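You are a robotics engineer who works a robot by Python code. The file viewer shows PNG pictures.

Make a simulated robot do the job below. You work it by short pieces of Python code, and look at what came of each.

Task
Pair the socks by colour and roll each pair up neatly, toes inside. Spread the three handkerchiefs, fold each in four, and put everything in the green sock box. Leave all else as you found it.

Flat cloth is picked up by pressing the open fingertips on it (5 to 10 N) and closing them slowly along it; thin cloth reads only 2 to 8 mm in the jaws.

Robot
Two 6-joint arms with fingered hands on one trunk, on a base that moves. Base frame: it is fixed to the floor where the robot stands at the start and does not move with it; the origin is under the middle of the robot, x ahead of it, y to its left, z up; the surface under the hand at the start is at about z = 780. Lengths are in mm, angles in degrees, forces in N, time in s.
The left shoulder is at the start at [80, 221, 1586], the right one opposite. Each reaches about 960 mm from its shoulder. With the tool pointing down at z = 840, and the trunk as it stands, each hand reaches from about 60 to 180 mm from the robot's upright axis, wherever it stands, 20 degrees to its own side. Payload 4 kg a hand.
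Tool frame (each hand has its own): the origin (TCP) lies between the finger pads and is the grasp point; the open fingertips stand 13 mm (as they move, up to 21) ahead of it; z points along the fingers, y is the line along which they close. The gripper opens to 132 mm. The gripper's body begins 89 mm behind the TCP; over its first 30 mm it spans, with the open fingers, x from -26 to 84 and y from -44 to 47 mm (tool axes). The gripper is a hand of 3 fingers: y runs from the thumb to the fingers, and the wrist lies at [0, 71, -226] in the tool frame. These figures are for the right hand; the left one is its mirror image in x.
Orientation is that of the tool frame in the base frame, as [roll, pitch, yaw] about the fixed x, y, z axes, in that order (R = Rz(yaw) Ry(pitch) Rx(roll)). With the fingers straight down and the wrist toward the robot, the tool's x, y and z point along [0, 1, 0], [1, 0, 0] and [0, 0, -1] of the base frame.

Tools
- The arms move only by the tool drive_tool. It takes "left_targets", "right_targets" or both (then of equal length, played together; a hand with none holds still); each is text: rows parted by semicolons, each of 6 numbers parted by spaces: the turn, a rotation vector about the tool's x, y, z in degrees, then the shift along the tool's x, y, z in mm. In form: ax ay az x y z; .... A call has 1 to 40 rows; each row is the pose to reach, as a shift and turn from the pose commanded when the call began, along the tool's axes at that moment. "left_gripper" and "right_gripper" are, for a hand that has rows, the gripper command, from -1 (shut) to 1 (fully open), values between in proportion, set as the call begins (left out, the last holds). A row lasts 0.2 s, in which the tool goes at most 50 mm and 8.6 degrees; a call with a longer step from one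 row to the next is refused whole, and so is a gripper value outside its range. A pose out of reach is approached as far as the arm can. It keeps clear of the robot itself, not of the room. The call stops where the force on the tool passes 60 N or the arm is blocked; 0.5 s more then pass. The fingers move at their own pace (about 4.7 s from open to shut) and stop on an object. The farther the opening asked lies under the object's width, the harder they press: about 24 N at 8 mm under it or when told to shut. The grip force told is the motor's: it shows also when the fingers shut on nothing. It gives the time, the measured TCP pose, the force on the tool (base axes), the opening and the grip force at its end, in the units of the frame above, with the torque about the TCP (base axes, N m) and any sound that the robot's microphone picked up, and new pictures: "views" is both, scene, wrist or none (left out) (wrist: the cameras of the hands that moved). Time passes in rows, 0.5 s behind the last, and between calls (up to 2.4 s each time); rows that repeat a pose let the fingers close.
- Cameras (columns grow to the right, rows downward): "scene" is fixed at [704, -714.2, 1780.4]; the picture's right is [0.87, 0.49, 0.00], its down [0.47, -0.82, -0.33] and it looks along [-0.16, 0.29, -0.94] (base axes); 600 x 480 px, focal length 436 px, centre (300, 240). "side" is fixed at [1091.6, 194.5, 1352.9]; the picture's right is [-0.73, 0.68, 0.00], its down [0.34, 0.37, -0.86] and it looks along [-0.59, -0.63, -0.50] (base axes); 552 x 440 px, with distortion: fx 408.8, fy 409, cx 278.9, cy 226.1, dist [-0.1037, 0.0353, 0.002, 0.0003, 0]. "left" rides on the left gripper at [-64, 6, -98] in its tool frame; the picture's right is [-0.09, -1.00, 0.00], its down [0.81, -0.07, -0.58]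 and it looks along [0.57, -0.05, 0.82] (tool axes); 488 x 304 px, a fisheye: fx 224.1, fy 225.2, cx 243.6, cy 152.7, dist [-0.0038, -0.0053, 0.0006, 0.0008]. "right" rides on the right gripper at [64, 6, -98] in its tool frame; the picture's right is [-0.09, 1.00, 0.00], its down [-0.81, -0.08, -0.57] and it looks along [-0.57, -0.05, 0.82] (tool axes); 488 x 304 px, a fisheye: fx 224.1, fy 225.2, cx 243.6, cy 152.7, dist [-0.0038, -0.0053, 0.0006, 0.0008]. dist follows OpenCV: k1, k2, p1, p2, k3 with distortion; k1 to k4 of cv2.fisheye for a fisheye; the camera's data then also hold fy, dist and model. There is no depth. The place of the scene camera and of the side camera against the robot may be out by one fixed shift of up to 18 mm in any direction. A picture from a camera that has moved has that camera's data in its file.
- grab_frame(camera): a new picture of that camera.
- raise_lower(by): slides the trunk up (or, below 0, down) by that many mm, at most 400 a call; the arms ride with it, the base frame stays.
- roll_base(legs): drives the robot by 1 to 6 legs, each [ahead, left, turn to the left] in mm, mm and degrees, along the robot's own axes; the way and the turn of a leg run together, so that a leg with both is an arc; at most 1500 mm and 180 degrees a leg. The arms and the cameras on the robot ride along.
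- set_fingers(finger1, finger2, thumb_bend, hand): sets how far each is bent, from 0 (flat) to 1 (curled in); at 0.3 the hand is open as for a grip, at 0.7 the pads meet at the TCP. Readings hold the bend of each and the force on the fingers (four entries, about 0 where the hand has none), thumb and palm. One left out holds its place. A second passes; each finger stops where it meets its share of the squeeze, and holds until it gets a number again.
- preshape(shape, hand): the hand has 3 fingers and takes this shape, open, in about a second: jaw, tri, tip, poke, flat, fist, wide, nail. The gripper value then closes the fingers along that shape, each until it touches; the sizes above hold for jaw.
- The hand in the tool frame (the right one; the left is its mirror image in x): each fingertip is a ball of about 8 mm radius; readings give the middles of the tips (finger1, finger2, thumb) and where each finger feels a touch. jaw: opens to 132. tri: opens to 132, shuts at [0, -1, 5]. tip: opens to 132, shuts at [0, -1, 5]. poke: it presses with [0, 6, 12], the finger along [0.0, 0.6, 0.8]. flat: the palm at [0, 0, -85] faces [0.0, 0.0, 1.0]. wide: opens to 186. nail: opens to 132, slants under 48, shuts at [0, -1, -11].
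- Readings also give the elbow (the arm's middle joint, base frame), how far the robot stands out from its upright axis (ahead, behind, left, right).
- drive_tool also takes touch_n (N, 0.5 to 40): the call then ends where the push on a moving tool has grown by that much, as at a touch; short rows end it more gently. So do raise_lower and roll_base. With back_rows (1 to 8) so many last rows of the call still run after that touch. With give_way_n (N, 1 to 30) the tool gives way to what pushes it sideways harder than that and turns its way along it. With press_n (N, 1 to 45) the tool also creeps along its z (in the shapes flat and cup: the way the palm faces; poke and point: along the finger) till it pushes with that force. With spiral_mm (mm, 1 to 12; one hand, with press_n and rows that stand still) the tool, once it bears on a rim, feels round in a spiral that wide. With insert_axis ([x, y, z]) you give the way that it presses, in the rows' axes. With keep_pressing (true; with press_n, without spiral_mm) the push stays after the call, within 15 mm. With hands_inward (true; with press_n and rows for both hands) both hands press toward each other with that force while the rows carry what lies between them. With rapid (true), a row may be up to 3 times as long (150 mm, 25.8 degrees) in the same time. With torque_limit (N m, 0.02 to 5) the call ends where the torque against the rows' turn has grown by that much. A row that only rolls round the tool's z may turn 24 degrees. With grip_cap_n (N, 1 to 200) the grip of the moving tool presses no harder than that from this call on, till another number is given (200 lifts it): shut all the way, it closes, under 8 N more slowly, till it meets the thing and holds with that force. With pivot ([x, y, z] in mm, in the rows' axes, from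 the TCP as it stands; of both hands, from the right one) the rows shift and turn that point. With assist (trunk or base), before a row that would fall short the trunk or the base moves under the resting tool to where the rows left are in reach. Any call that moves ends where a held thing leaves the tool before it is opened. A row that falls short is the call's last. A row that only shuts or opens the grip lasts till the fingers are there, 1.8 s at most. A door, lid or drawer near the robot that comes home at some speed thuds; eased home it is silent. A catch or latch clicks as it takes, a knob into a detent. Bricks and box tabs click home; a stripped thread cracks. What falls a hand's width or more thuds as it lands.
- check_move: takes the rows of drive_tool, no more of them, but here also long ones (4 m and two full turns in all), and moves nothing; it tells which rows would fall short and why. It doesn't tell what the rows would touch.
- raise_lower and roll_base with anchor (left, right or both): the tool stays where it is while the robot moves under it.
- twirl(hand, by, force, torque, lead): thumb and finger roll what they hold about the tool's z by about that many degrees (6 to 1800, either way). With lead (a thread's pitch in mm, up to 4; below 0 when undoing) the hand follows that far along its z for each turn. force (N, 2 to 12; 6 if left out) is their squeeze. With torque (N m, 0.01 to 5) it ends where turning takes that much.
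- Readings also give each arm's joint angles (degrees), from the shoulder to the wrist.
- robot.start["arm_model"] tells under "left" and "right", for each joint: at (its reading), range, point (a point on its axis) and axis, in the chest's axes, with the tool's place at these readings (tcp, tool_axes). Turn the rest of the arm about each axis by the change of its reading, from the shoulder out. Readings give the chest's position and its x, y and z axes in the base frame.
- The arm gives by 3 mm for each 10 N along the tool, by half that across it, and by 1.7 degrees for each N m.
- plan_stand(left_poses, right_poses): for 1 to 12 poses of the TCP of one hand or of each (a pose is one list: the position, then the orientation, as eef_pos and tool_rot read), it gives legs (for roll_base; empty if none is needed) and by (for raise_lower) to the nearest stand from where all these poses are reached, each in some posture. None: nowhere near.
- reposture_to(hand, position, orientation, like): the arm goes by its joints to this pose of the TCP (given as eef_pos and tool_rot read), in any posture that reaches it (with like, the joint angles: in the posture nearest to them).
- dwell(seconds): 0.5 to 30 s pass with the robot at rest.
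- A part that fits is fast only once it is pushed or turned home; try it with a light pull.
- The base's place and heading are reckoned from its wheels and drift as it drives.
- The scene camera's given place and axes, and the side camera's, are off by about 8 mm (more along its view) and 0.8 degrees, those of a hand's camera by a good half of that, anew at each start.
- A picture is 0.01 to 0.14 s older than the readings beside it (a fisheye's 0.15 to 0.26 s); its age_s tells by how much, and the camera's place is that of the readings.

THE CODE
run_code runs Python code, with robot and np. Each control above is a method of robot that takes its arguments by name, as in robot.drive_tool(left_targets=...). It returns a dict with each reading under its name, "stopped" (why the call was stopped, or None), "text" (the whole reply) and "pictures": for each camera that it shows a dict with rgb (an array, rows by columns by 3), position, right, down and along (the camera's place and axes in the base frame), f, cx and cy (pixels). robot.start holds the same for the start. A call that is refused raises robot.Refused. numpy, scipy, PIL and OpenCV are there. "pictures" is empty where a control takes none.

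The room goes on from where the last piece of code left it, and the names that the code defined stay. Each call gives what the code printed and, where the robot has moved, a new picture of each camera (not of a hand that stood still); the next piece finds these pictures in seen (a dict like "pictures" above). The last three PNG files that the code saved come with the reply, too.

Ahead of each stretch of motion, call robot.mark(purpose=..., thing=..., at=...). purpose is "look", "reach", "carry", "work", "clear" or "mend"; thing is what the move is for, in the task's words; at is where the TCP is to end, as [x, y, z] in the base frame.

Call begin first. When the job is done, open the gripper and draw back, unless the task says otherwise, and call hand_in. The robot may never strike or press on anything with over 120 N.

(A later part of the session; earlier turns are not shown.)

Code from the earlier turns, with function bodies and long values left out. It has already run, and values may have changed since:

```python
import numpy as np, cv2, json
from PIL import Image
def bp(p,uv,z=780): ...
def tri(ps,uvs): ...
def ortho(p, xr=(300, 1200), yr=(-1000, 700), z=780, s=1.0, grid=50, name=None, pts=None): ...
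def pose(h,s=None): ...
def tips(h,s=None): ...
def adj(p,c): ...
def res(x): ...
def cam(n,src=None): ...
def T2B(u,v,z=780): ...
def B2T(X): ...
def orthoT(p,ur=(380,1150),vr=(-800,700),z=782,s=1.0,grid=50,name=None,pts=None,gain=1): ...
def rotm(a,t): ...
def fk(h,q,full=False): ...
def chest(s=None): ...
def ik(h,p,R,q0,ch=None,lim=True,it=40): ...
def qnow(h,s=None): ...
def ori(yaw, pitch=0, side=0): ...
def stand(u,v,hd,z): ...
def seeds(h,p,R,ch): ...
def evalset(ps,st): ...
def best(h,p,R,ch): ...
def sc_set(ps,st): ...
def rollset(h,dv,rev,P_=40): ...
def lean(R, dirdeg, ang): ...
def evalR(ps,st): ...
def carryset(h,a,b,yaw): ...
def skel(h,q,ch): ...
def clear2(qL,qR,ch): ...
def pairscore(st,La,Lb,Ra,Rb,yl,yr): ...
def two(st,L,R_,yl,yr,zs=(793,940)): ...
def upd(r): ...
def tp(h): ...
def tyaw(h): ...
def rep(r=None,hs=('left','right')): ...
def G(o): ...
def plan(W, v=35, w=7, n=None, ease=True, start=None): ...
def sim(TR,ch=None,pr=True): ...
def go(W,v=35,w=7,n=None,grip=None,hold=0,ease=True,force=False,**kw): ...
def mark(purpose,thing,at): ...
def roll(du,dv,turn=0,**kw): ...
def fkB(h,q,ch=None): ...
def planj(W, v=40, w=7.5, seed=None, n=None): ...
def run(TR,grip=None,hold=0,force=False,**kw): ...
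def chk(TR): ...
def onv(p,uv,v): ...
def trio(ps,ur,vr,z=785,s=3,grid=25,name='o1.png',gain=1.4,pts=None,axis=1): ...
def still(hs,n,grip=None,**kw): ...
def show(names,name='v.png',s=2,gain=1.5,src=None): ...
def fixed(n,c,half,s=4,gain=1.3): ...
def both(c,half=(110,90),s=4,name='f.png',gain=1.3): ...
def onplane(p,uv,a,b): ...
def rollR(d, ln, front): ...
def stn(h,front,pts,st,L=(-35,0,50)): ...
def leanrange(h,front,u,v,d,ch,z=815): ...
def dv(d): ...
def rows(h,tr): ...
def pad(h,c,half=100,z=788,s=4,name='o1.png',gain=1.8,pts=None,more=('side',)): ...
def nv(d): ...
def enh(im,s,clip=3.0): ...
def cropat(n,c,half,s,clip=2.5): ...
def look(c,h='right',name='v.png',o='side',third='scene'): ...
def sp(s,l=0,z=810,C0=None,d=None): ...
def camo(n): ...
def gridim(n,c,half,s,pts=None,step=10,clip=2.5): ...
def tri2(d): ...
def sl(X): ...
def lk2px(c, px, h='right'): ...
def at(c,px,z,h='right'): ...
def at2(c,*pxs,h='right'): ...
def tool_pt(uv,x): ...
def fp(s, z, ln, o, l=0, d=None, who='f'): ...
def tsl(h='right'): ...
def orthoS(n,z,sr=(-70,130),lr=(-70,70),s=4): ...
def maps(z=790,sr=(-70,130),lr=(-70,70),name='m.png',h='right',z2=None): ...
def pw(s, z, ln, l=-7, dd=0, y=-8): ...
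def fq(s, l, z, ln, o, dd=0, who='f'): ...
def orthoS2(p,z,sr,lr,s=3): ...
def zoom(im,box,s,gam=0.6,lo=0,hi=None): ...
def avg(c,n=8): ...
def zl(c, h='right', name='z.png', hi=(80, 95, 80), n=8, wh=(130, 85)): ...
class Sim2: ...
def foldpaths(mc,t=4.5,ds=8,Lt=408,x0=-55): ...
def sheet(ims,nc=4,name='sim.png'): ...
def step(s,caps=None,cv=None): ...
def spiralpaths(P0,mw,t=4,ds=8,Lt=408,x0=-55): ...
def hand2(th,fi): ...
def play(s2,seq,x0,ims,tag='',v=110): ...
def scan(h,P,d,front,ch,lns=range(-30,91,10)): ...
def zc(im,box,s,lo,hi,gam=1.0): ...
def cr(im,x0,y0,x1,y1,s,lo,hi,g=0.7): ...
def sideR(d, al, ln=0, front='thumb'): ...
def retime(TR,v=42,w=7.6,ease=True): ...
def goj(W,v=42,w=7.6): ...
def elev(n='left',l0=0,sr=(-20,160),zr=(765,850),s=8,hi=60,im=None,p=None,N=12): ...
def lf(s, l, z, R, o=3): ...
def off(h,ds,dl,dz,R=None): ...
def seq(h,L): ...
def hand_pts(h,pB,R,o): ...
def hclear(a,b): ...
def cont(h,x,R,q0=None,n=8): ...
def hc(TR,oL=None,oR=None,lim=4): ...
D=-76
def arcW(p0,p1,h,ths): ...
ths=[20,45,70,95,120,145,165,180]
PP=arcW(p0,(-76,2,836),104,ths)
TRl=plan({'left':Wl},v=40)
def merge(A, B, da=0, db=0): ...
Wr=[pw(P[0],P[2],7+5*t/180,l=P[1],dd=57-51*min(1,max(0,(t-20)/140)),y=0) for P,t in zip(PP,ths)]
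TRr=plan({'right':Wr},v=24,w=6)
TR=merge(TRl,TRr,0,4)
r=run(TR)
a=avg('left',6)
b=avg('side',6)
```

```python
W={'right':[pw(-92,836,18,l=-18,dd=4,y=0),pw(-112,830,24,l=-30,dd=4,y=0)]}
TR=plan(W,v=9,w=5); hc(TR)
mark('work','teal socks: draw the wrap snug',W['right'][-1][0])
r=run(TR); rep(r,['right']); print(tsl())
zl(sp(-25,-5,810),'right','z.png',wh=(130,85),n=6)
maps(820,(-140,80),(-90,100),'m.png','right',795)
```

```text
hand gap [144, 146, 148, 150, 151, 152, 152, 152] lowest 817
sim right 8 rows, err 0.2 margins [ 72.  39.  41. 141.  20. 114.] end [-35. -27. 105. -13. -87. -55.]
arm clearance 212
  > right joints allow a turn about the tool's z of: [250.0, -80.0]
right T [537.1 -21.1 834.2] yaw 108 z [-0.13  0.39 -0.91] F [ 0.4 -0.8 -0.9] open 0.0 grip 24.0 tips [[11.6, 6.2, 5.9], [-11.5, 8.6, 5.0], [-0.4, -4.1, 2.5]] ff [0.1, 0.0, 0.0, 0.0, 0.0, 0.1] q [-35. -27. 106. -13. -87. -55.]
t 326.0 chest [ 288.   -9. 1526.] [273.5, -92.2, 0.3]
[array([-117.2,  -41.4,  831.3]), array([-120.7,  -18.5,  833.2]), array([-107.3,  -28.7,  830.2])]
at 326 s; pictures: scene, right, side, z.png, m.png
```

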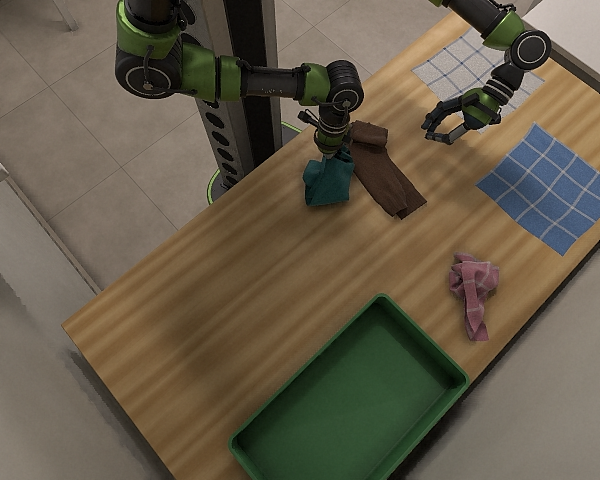

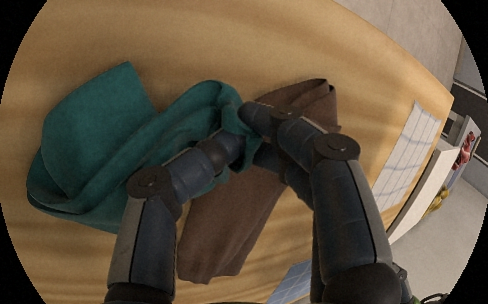

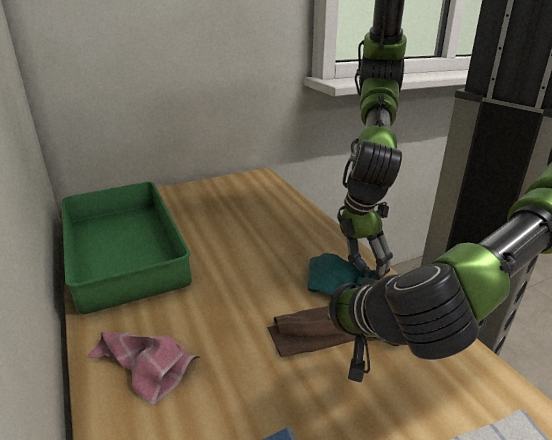

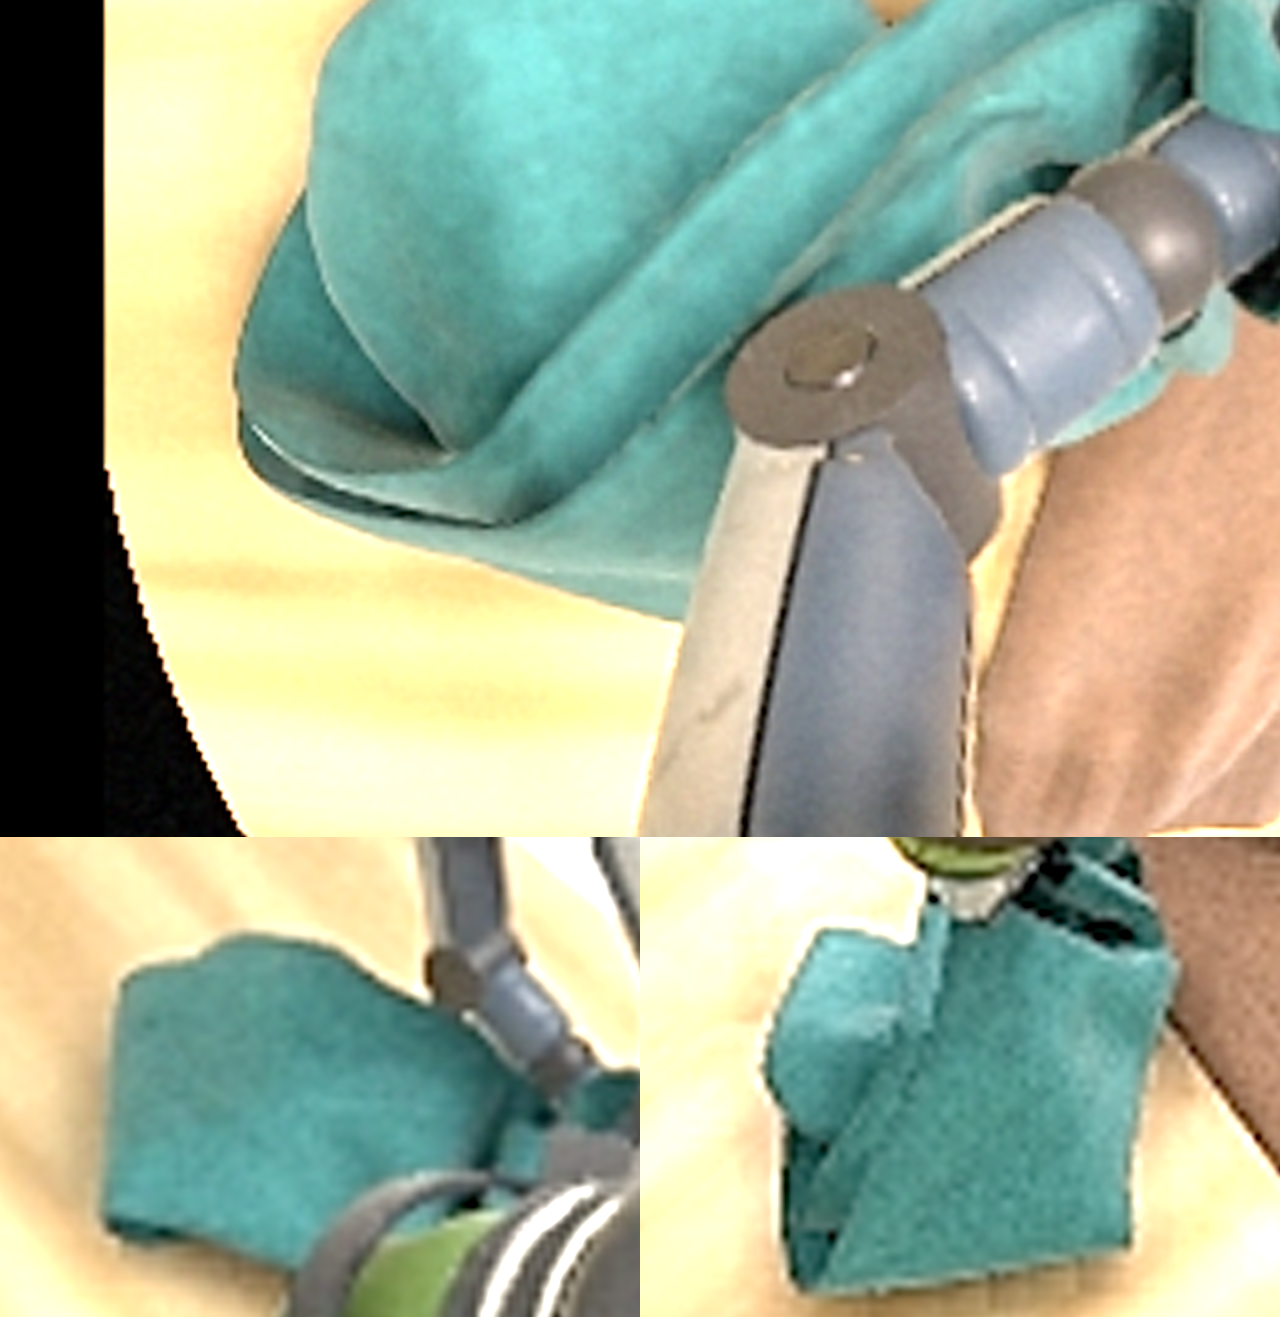

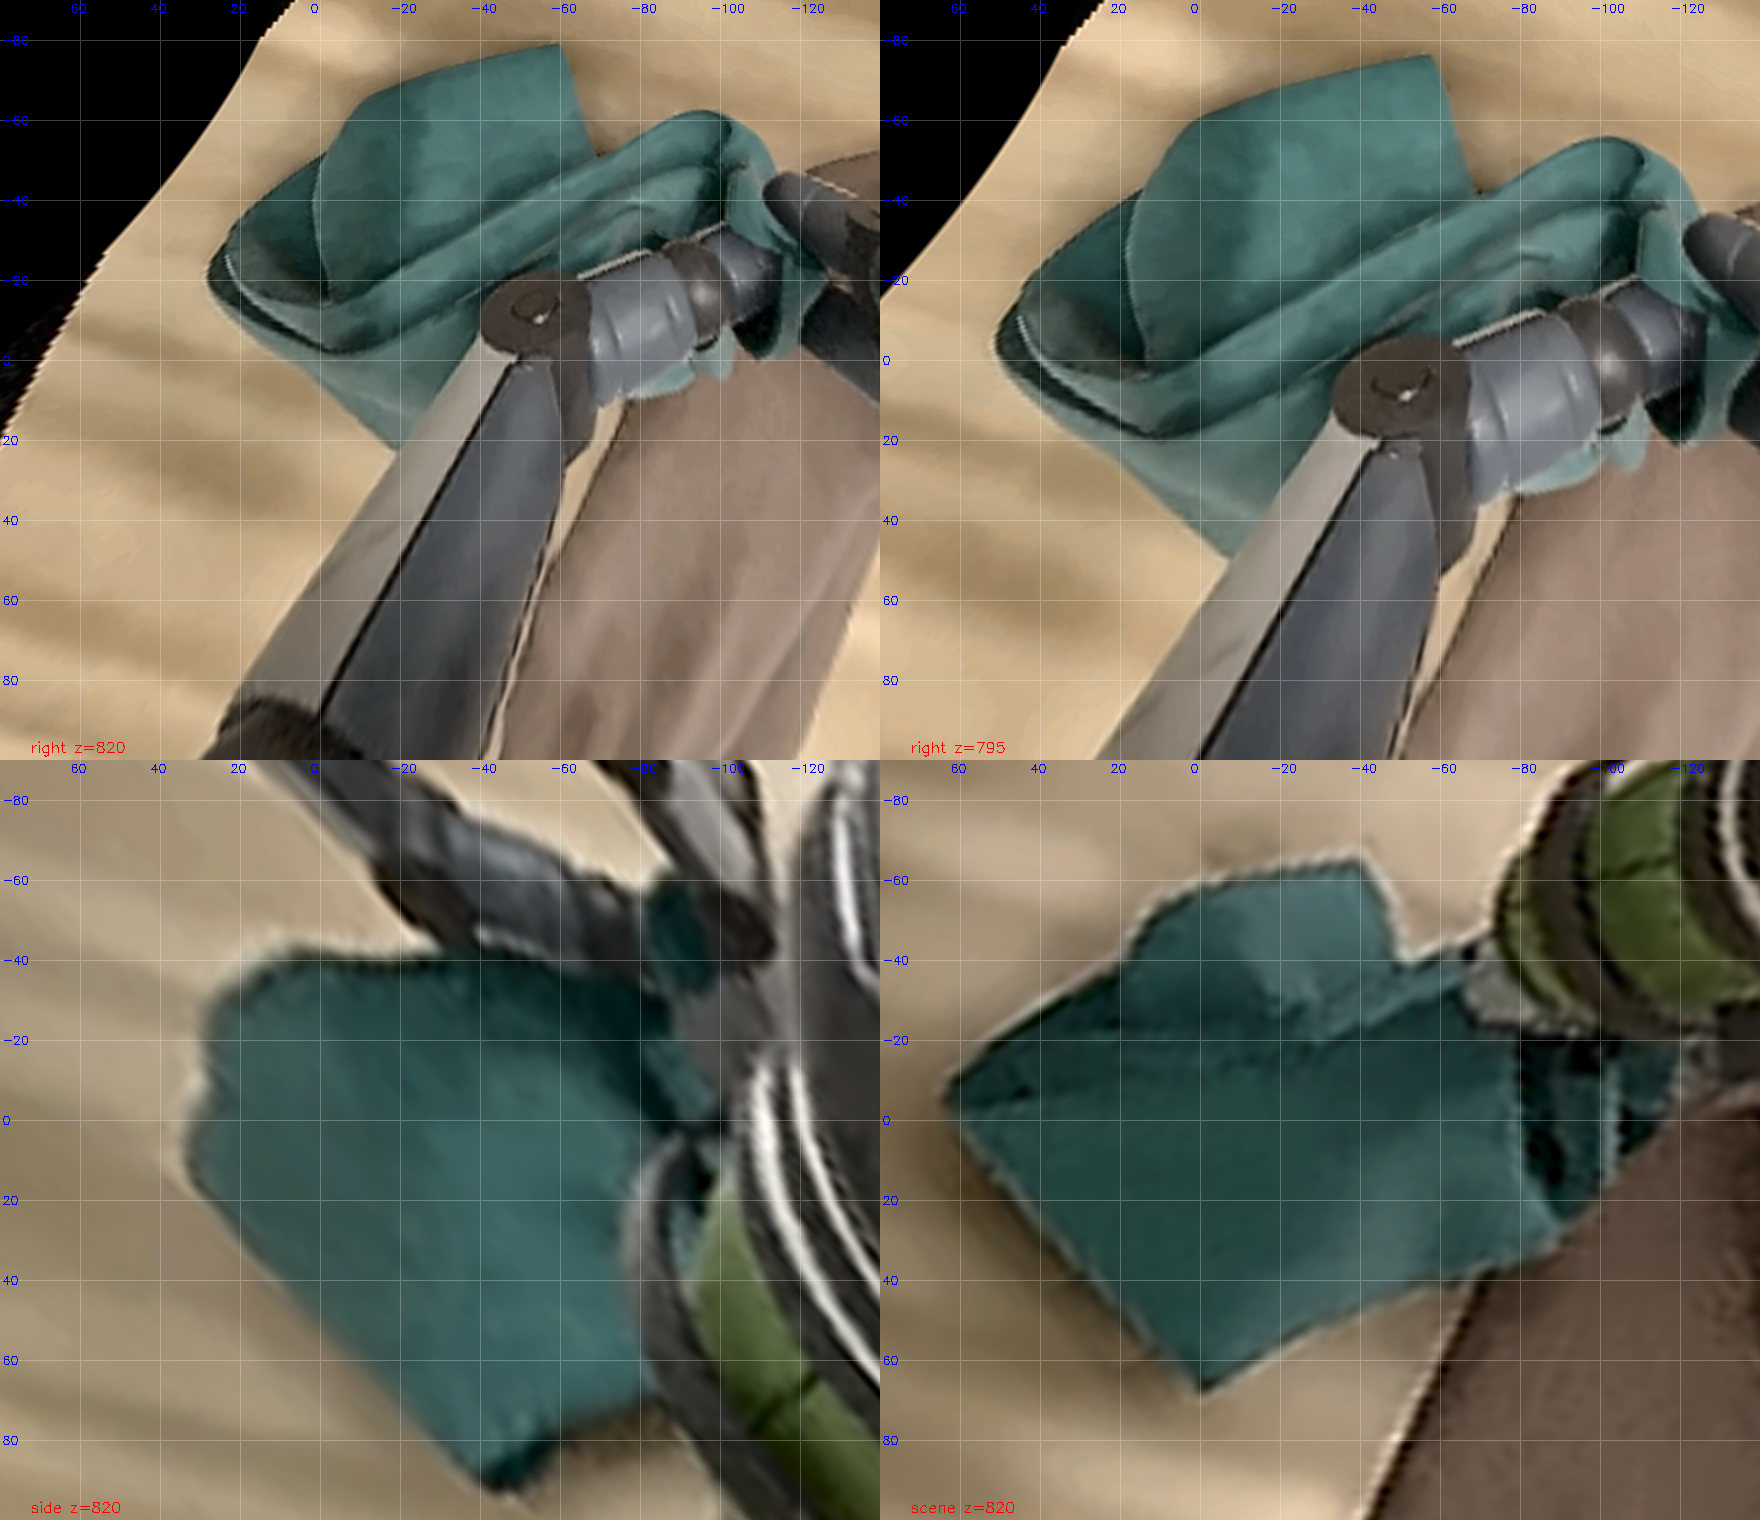

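```python
p0=sl(B2T(pose('right')[0]+pose('right')[1]@np.array([0,0,4.5]))); p1=sl((762,-188,797)); print(p0,p1)
ths=[15,35,60,85,110,135,160,180]
PP=arcW(p0,p1,112,ths)
Wr=[pw(P[0],P[2],24-17*t/180,l=P[1],dd=4+53*min(1,max(0,(t-15)/140)),y=0) for P,t in zip(PP,ths)]
TRr=plan({'right':Wr},v=28,w=6); hc(TRr)
mark('mend','teal socks: lay the legs out again',Wr[-1][0])
r=run(TRr); rep(r,['right']); print(tsl())
C=np.array([590.,-120.]); D=-45
maps(788,(-120,220),(-80,160),'m.png','right',812)
```

```text
[-111.8  -29.4  830.1] [106.4 148.6 797. ]
hand gap [151, 152, 157, 161, 167, 175, 185, 194, 201, 207, 216, 225, 235, 246, 255, 253, 249] lowest 786
sim right 17 rows, err 0.2 margins [ 72.  39.  27. 141.  19.  21.] end [  12.  -10.   86.  -17.  -47. -148.]
arm clearance 205
  > right joints allow a turn about the tool's z of: [140.0, -10.0]
right T [ 762.2 -188.6  802.3] yaw 161 z [-0.12  0.04 -0.99] F [0.6 0.4 0.8] open 0.0 grip 24.2 tips [[11.7, 4.7, 6.3], [-11.5, 8.6, 5.0], [-0.2, -3.4, 3.3]] ff [0.0, 0.0, 0.1, 0.0, 0.0, 0.0] q [  12.  -10.   87.  -17.  -48. -148.]
t 329.9 chest [ 289.   -9. 1526.] [273.5, -92.2, 0.3]
[array([113.8, 137.6, 796.6]), array([ 92.4, 147.2, 798.4]), array([108.5, 151.1, 798.6])]
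at 330 s; pictures: scene, right, side
```

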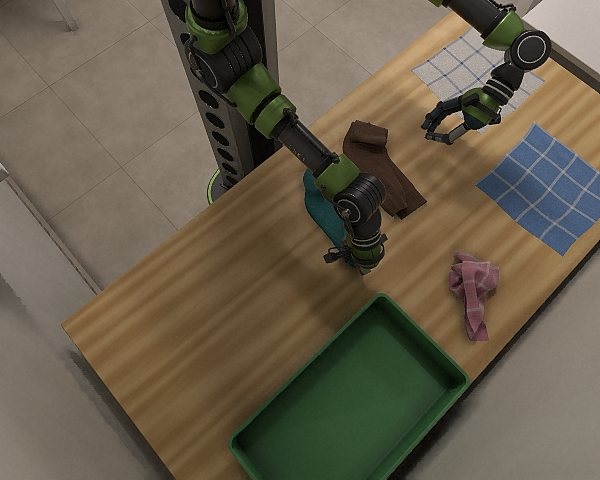

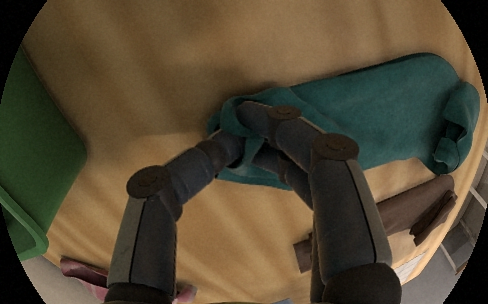

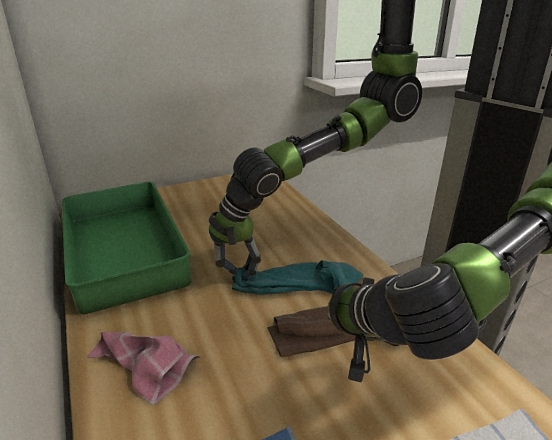

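```python
zl(sp(-40,10,805),'right','z.png',wh=(70,45),n=8)
maps(788,(-110,190),(-80,120),'m.png','right',812)
```

```text
at 330 s; pictures: z.png
```

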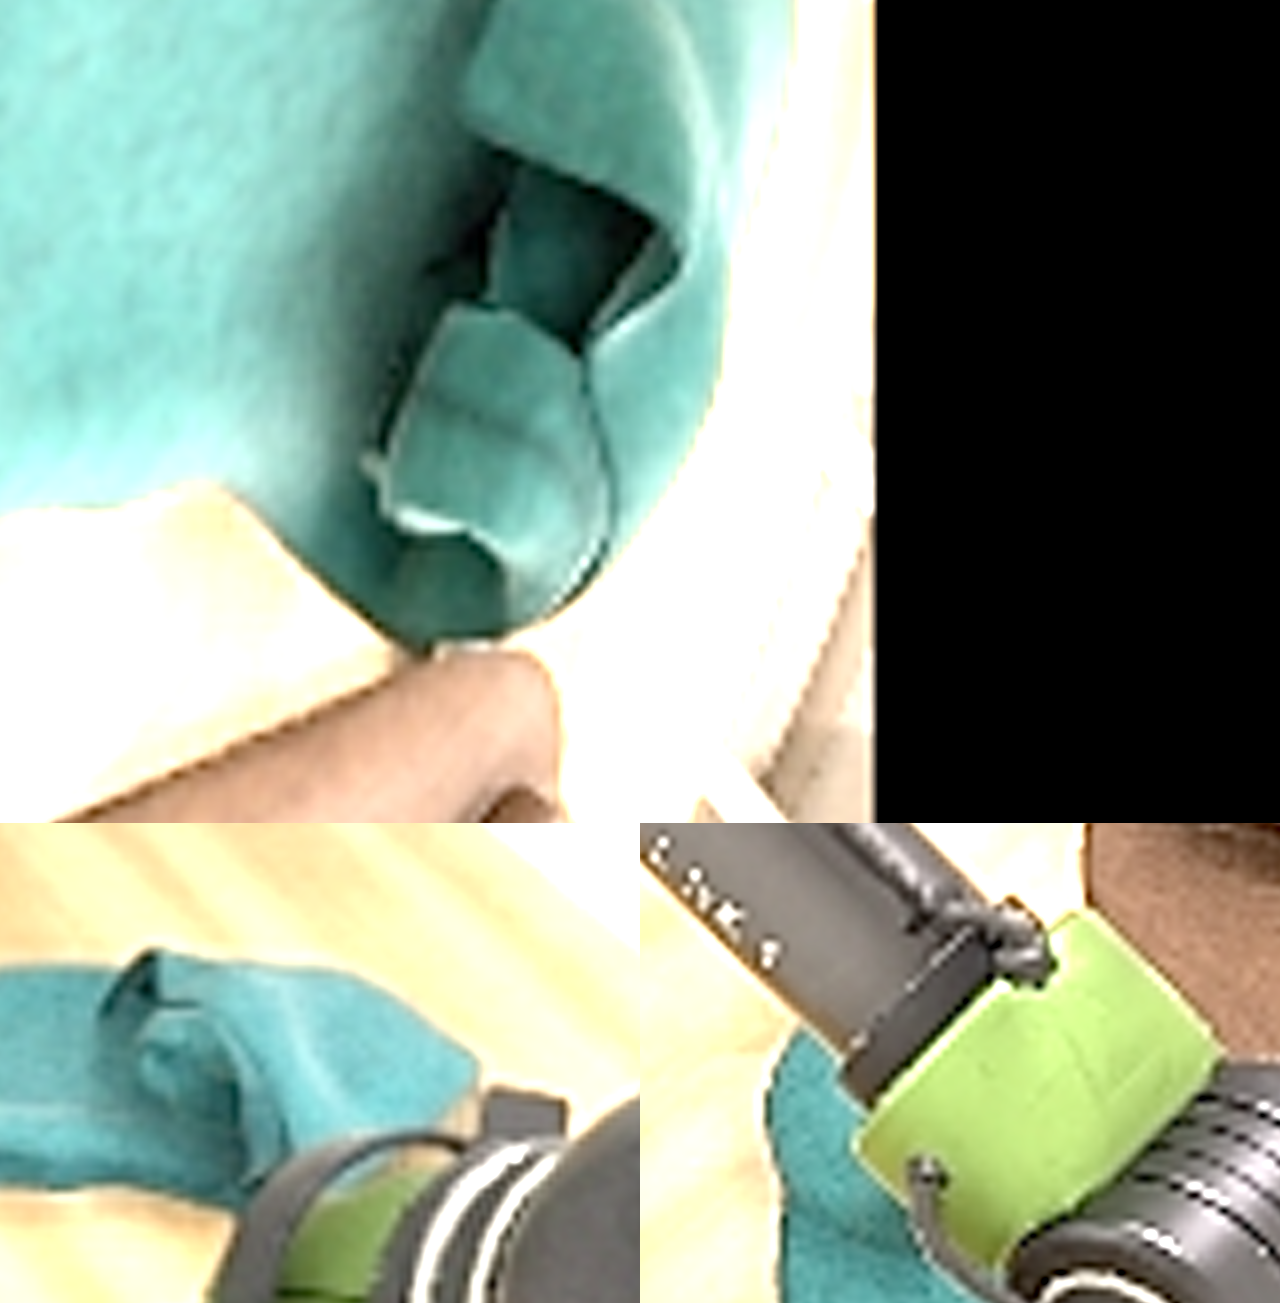

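```python
maps(788,(-110,110),(-70,110),'m.png','right',812)
```

```text
at 330 s; pictures: m.png
```

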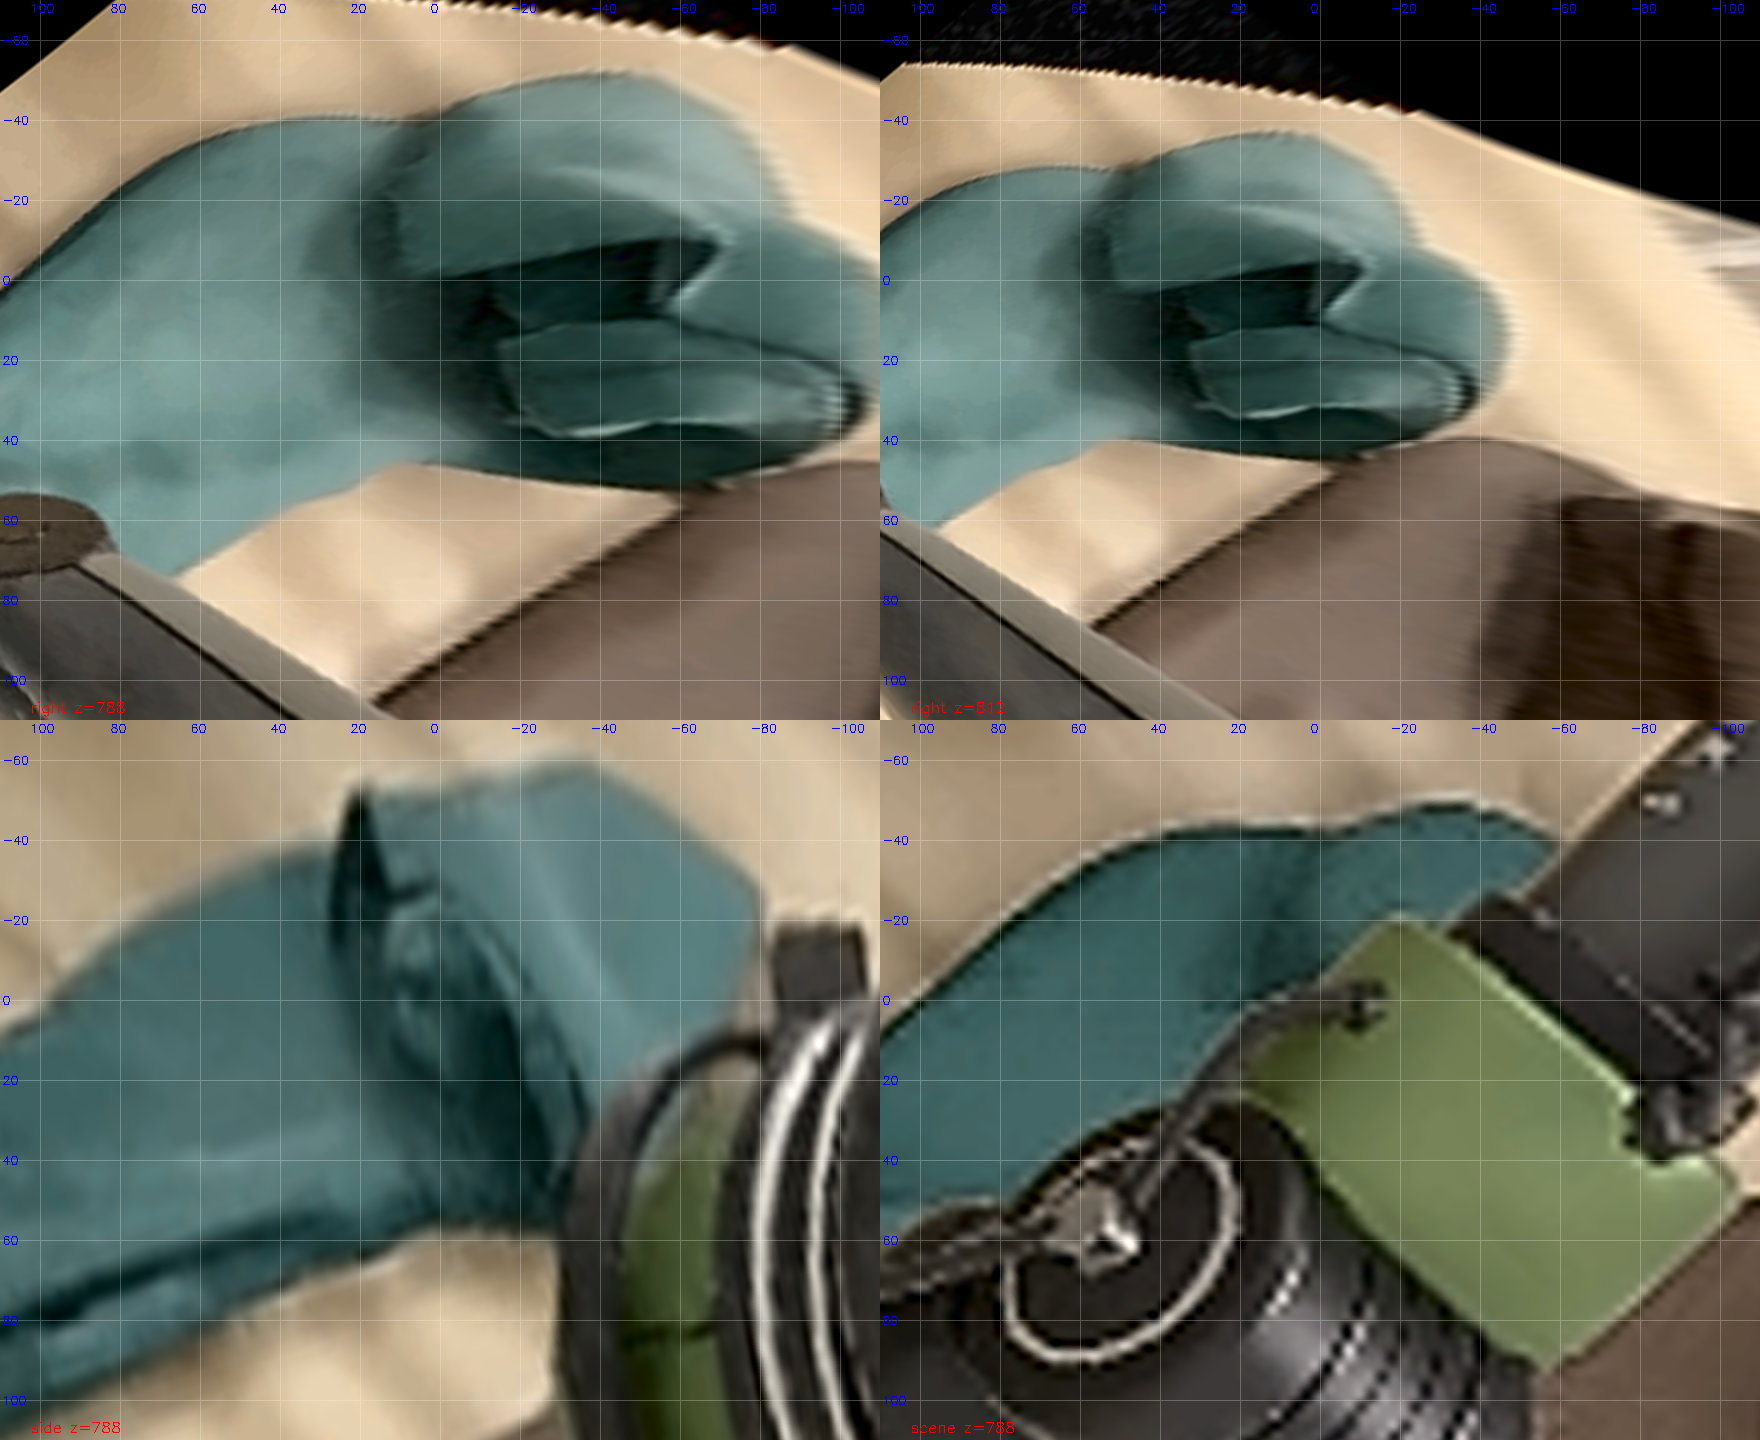

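```python
RS=ori(D+90-8,0)
def at_(s,l,z,R): return (sp(s,l,z),R)
W={'left':[((640,20,900),ori(90,-10)),at_(30,8,850,RS),at_(34,2,806,RS)]}
for x,R in W['left']: print(best('left',T2B(*x),R,chest()))
TR=goj(W,v=40); sim(TR)
try: hc(TR,oL=24)
except Exception as e: print(e)
print(best('left',T2B(*sp(-160,-28,804)),RS,chest()))
```

```text
(np.float64(37.32618856126375), array([-32.58494593,  -3.88775155,  93.62359203,  48.87239985,
       -77.67381144, 100.27193244]))
(np.float64(26.89423133992527), array([-57.09476792,  20.45193034,  56.76765843,  38.86697187,
       -88.10576866,  72.3431457 ]))
(np.float64(29.86157290476666), array([-57.82073382,  26.016766  ,  39.8615729 ,  39.85885305,
       -78.88873431,  65.64685507]))
left path box [ 615. -143.  806.] [679. 129. 901.]
sim left 18 rows, err 0.3 margins [ 49.  62.  38. 109.  27.  40.] end [-58.  26.  40.  40. -79.  66.]
arm clearance 75
hand gap [239, 224, 206, 189, 173, 159, 146, 135, 127, 113, 87, 59, 35, 20, 18, 2, -10, -10] lowest 787
hands too close
(np.float64(30.412931197775663), array([-61.10096169,  -9.15396948,  85.01372379,  39.6614249 ,
       -84.5870688 ,  74.50351287]))
at 330 s; pictures: none, as the robot has not moved
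```

```python
RS=lean(ori(D+90-8,0),D-8,15)
W={'left':[((640,30,900),ori(90,-15)),at_(26,8,852,RS),at_(34,2,805,RS)]}
TR=goj(W,v=40); TR=merge(TR,plan({'right':[off('right',0,0,-4.5)]},n=4)); sim(TR); hc(TR,oL=24)
mark('mend','teal socks: sweep the skewed core open',W['left'][-1][0])
r=run(TR,grip={'left':24}); rep(r); print(tsl('left'))
W={'left':[at_(-20,-4,805,RS),at_(-90,-15,804,RS),at_(-140,-24,803,lean(ori(D+90-8,0),D-8,8)),at_(-185,-32,812,ori(D+90-8,0))]}
TR=plan(W,v=16); hc(TR)
r=run(TR); rep(r); print(tsl('left'))
zl(sp(-110,-10,790),'left','z.png',wh=(130,85),n=6)
```

```text
left path box [ 614. -143.  805.] [679. 129. 900.]
sim left 18 rows, err 0.2 margins [ 51.  61.  54. 109.  32.  41.] end [-56.  14.  57.  44. -73.  57.]
sim right 18 rows, err 0.0 margins [ 95.  56.  61. 147.  68.  24.] end [  12.  -10.   86.  -17.  -47. -148.]
arm clearance 91
hand gap [240, 228, 213, 198, 184, 170, 157, 144, 133, 124, 102, 75, 52, 35, 28, 34, 47, 47] lowest 782
sim left 18 rows, err 0.2 margins [ 51.  61.  54. 109.  32.  41.] end [-56.  14.  57.  44. -73.  57.]
sim right 18 rows, err 0.0 margins [ 95.  56.  61. 147.  68.  24.] end [  12.  -10.   86.  -17.  -47. -148.]
arm clearance 91
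  > left joints allow a turn about the tool's z of: [40.0, -80.0]
  > right joints allow a turn about the tool's z of: [150.0, -10.0]
left T [ 615.2 -142.2  803.6] yaw 37 z [ 0.15 -0.21 -0.97] F [0.3 1.7 0.3] open 22.8 grip 0.0 tips [[-12.1, 19.7, 4.7], [12.1, 20.1, 6.2], [0.8, -21.1, 3.4]] ff [0.0, 0.1, 0.0, 0.0, 0.0, 0.0] q [-56.  14.  57.  44. -74.  57.]
right T [ 762.3 -188.6  798.5] yaw 161 z [-0.12  0.04 -0.99] F [-0.9 -0.9  4. ] open 0.0 grip 24.3 tips [[11.7, 4.7, 6.3], [-11.5, 8.6, 5.0], [-0.2, -3.4, 3.3]] ff [0.1, 0.0, 0.0, 0.0, 0.1, 0.1] q [  12.  -10.   86.  -17.  -47. -148.]
t 334.5 chest [ 288.  -10. 1526.] [273.5, -92.2, 0.3]
[array([ 49.1,  19.8, 802.1]), array([ 26.4,  23.4, 794.5]), array([ 30.6, -18.8, 800.1])]
hand gap [53, 65, 79, 94, 105, 116, 127, 139, 151, 162, 172, 182, 193, 198, 202, 206, 208] lowest 783
sim left 17 rows, err 0.3 margins [ 45.  53.  56. 120.  30.  96.] end [-62. -13.  90.  40. -85.  76.]
arm clearance 130
  > left joints allow a turn about the tool's z of: [70.0, -70.0]
left T [436.3 -12.1 811.8] yaw 37 z [ 0. -0. -1.] F [-0.   0.5  0. ] open 23.8 grip 0.0 tips [[-12.1, 19.7, 4.7], [13.1, 19.6, 4.9], [0.8, -21.1, 3.4]] ff [0.1, 0.0, 0.0, 0.0, 0.0, 0.0] q [-62. -14.  90.  40. -84.  76.]
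right T [ 762.2 -188.4  798.7] yaw 161 z [-0.12  0.04 -0.99] F [-0.8 -1.3  3.4] open 0.0 grip 23.5 tips [[11.7, 4.7, 6.3], [-11.5, 8.6, 5.0], [-0.2, -3.4, 3.3]] ff [0.0, 0.1, 0.0, 0.1, 0.0, 0.0] q [  12.  -10.   86.  -17.  -47. -148.]
t 338.6 chest [ 287.   -9. 1526.] [273.5, -92.2, 0.3]
[array([-170.3,  -14.5,  807.2]), array([-195.3,  -11.2,  806.9]), array([-188.6,  -53.2,  808.4])]
at 339 s; pictures: scene, right, left, side, z.png
```

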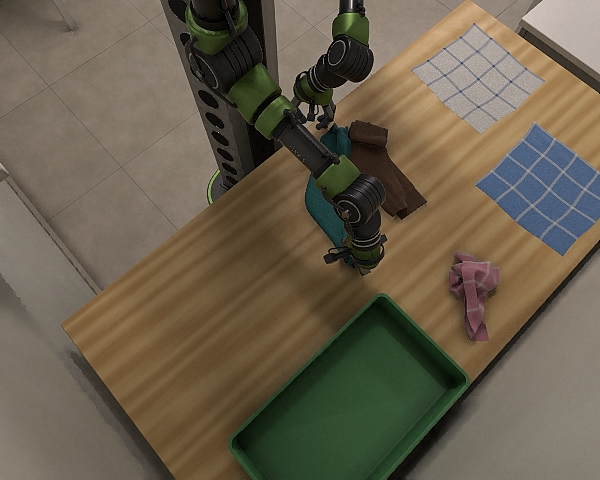

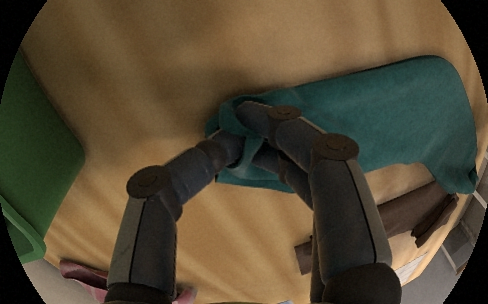

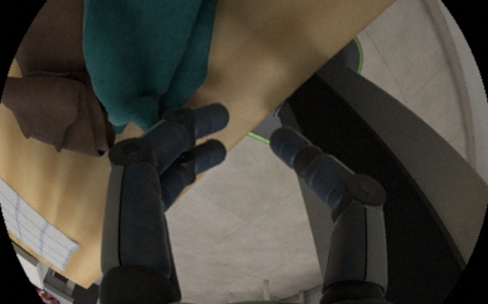

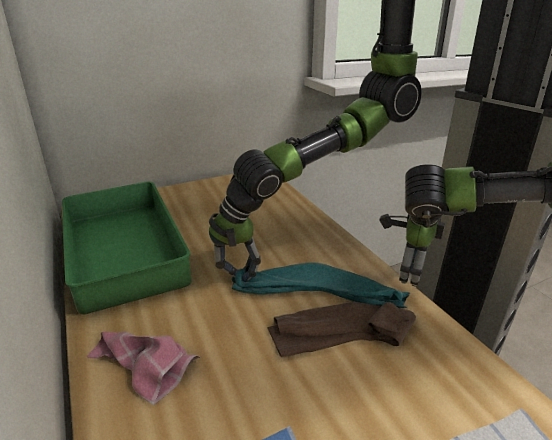

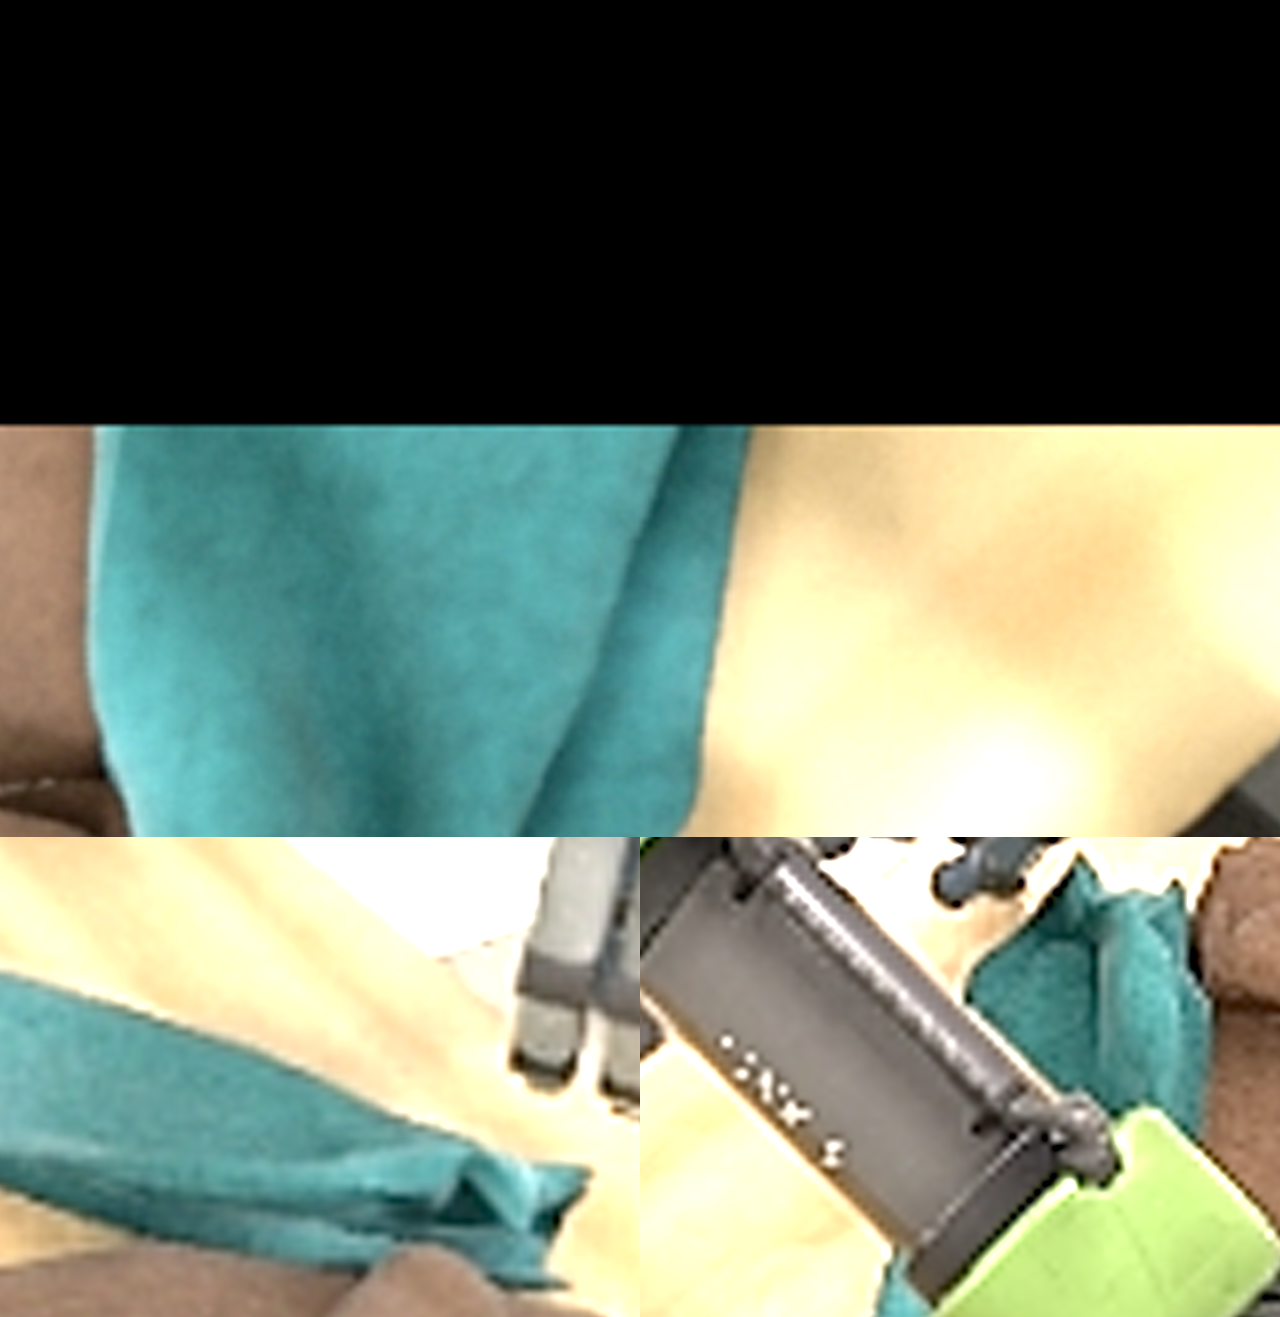

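```python
maps(786,(-210,10),(-70,110),'m.png','left',795)
a=avg('left',8); Image.fromarray(cr(a,50,0,250,170,6,0,70)).save('z.png')
```

```text
at 339 s; pictures: m.png, z.png
```

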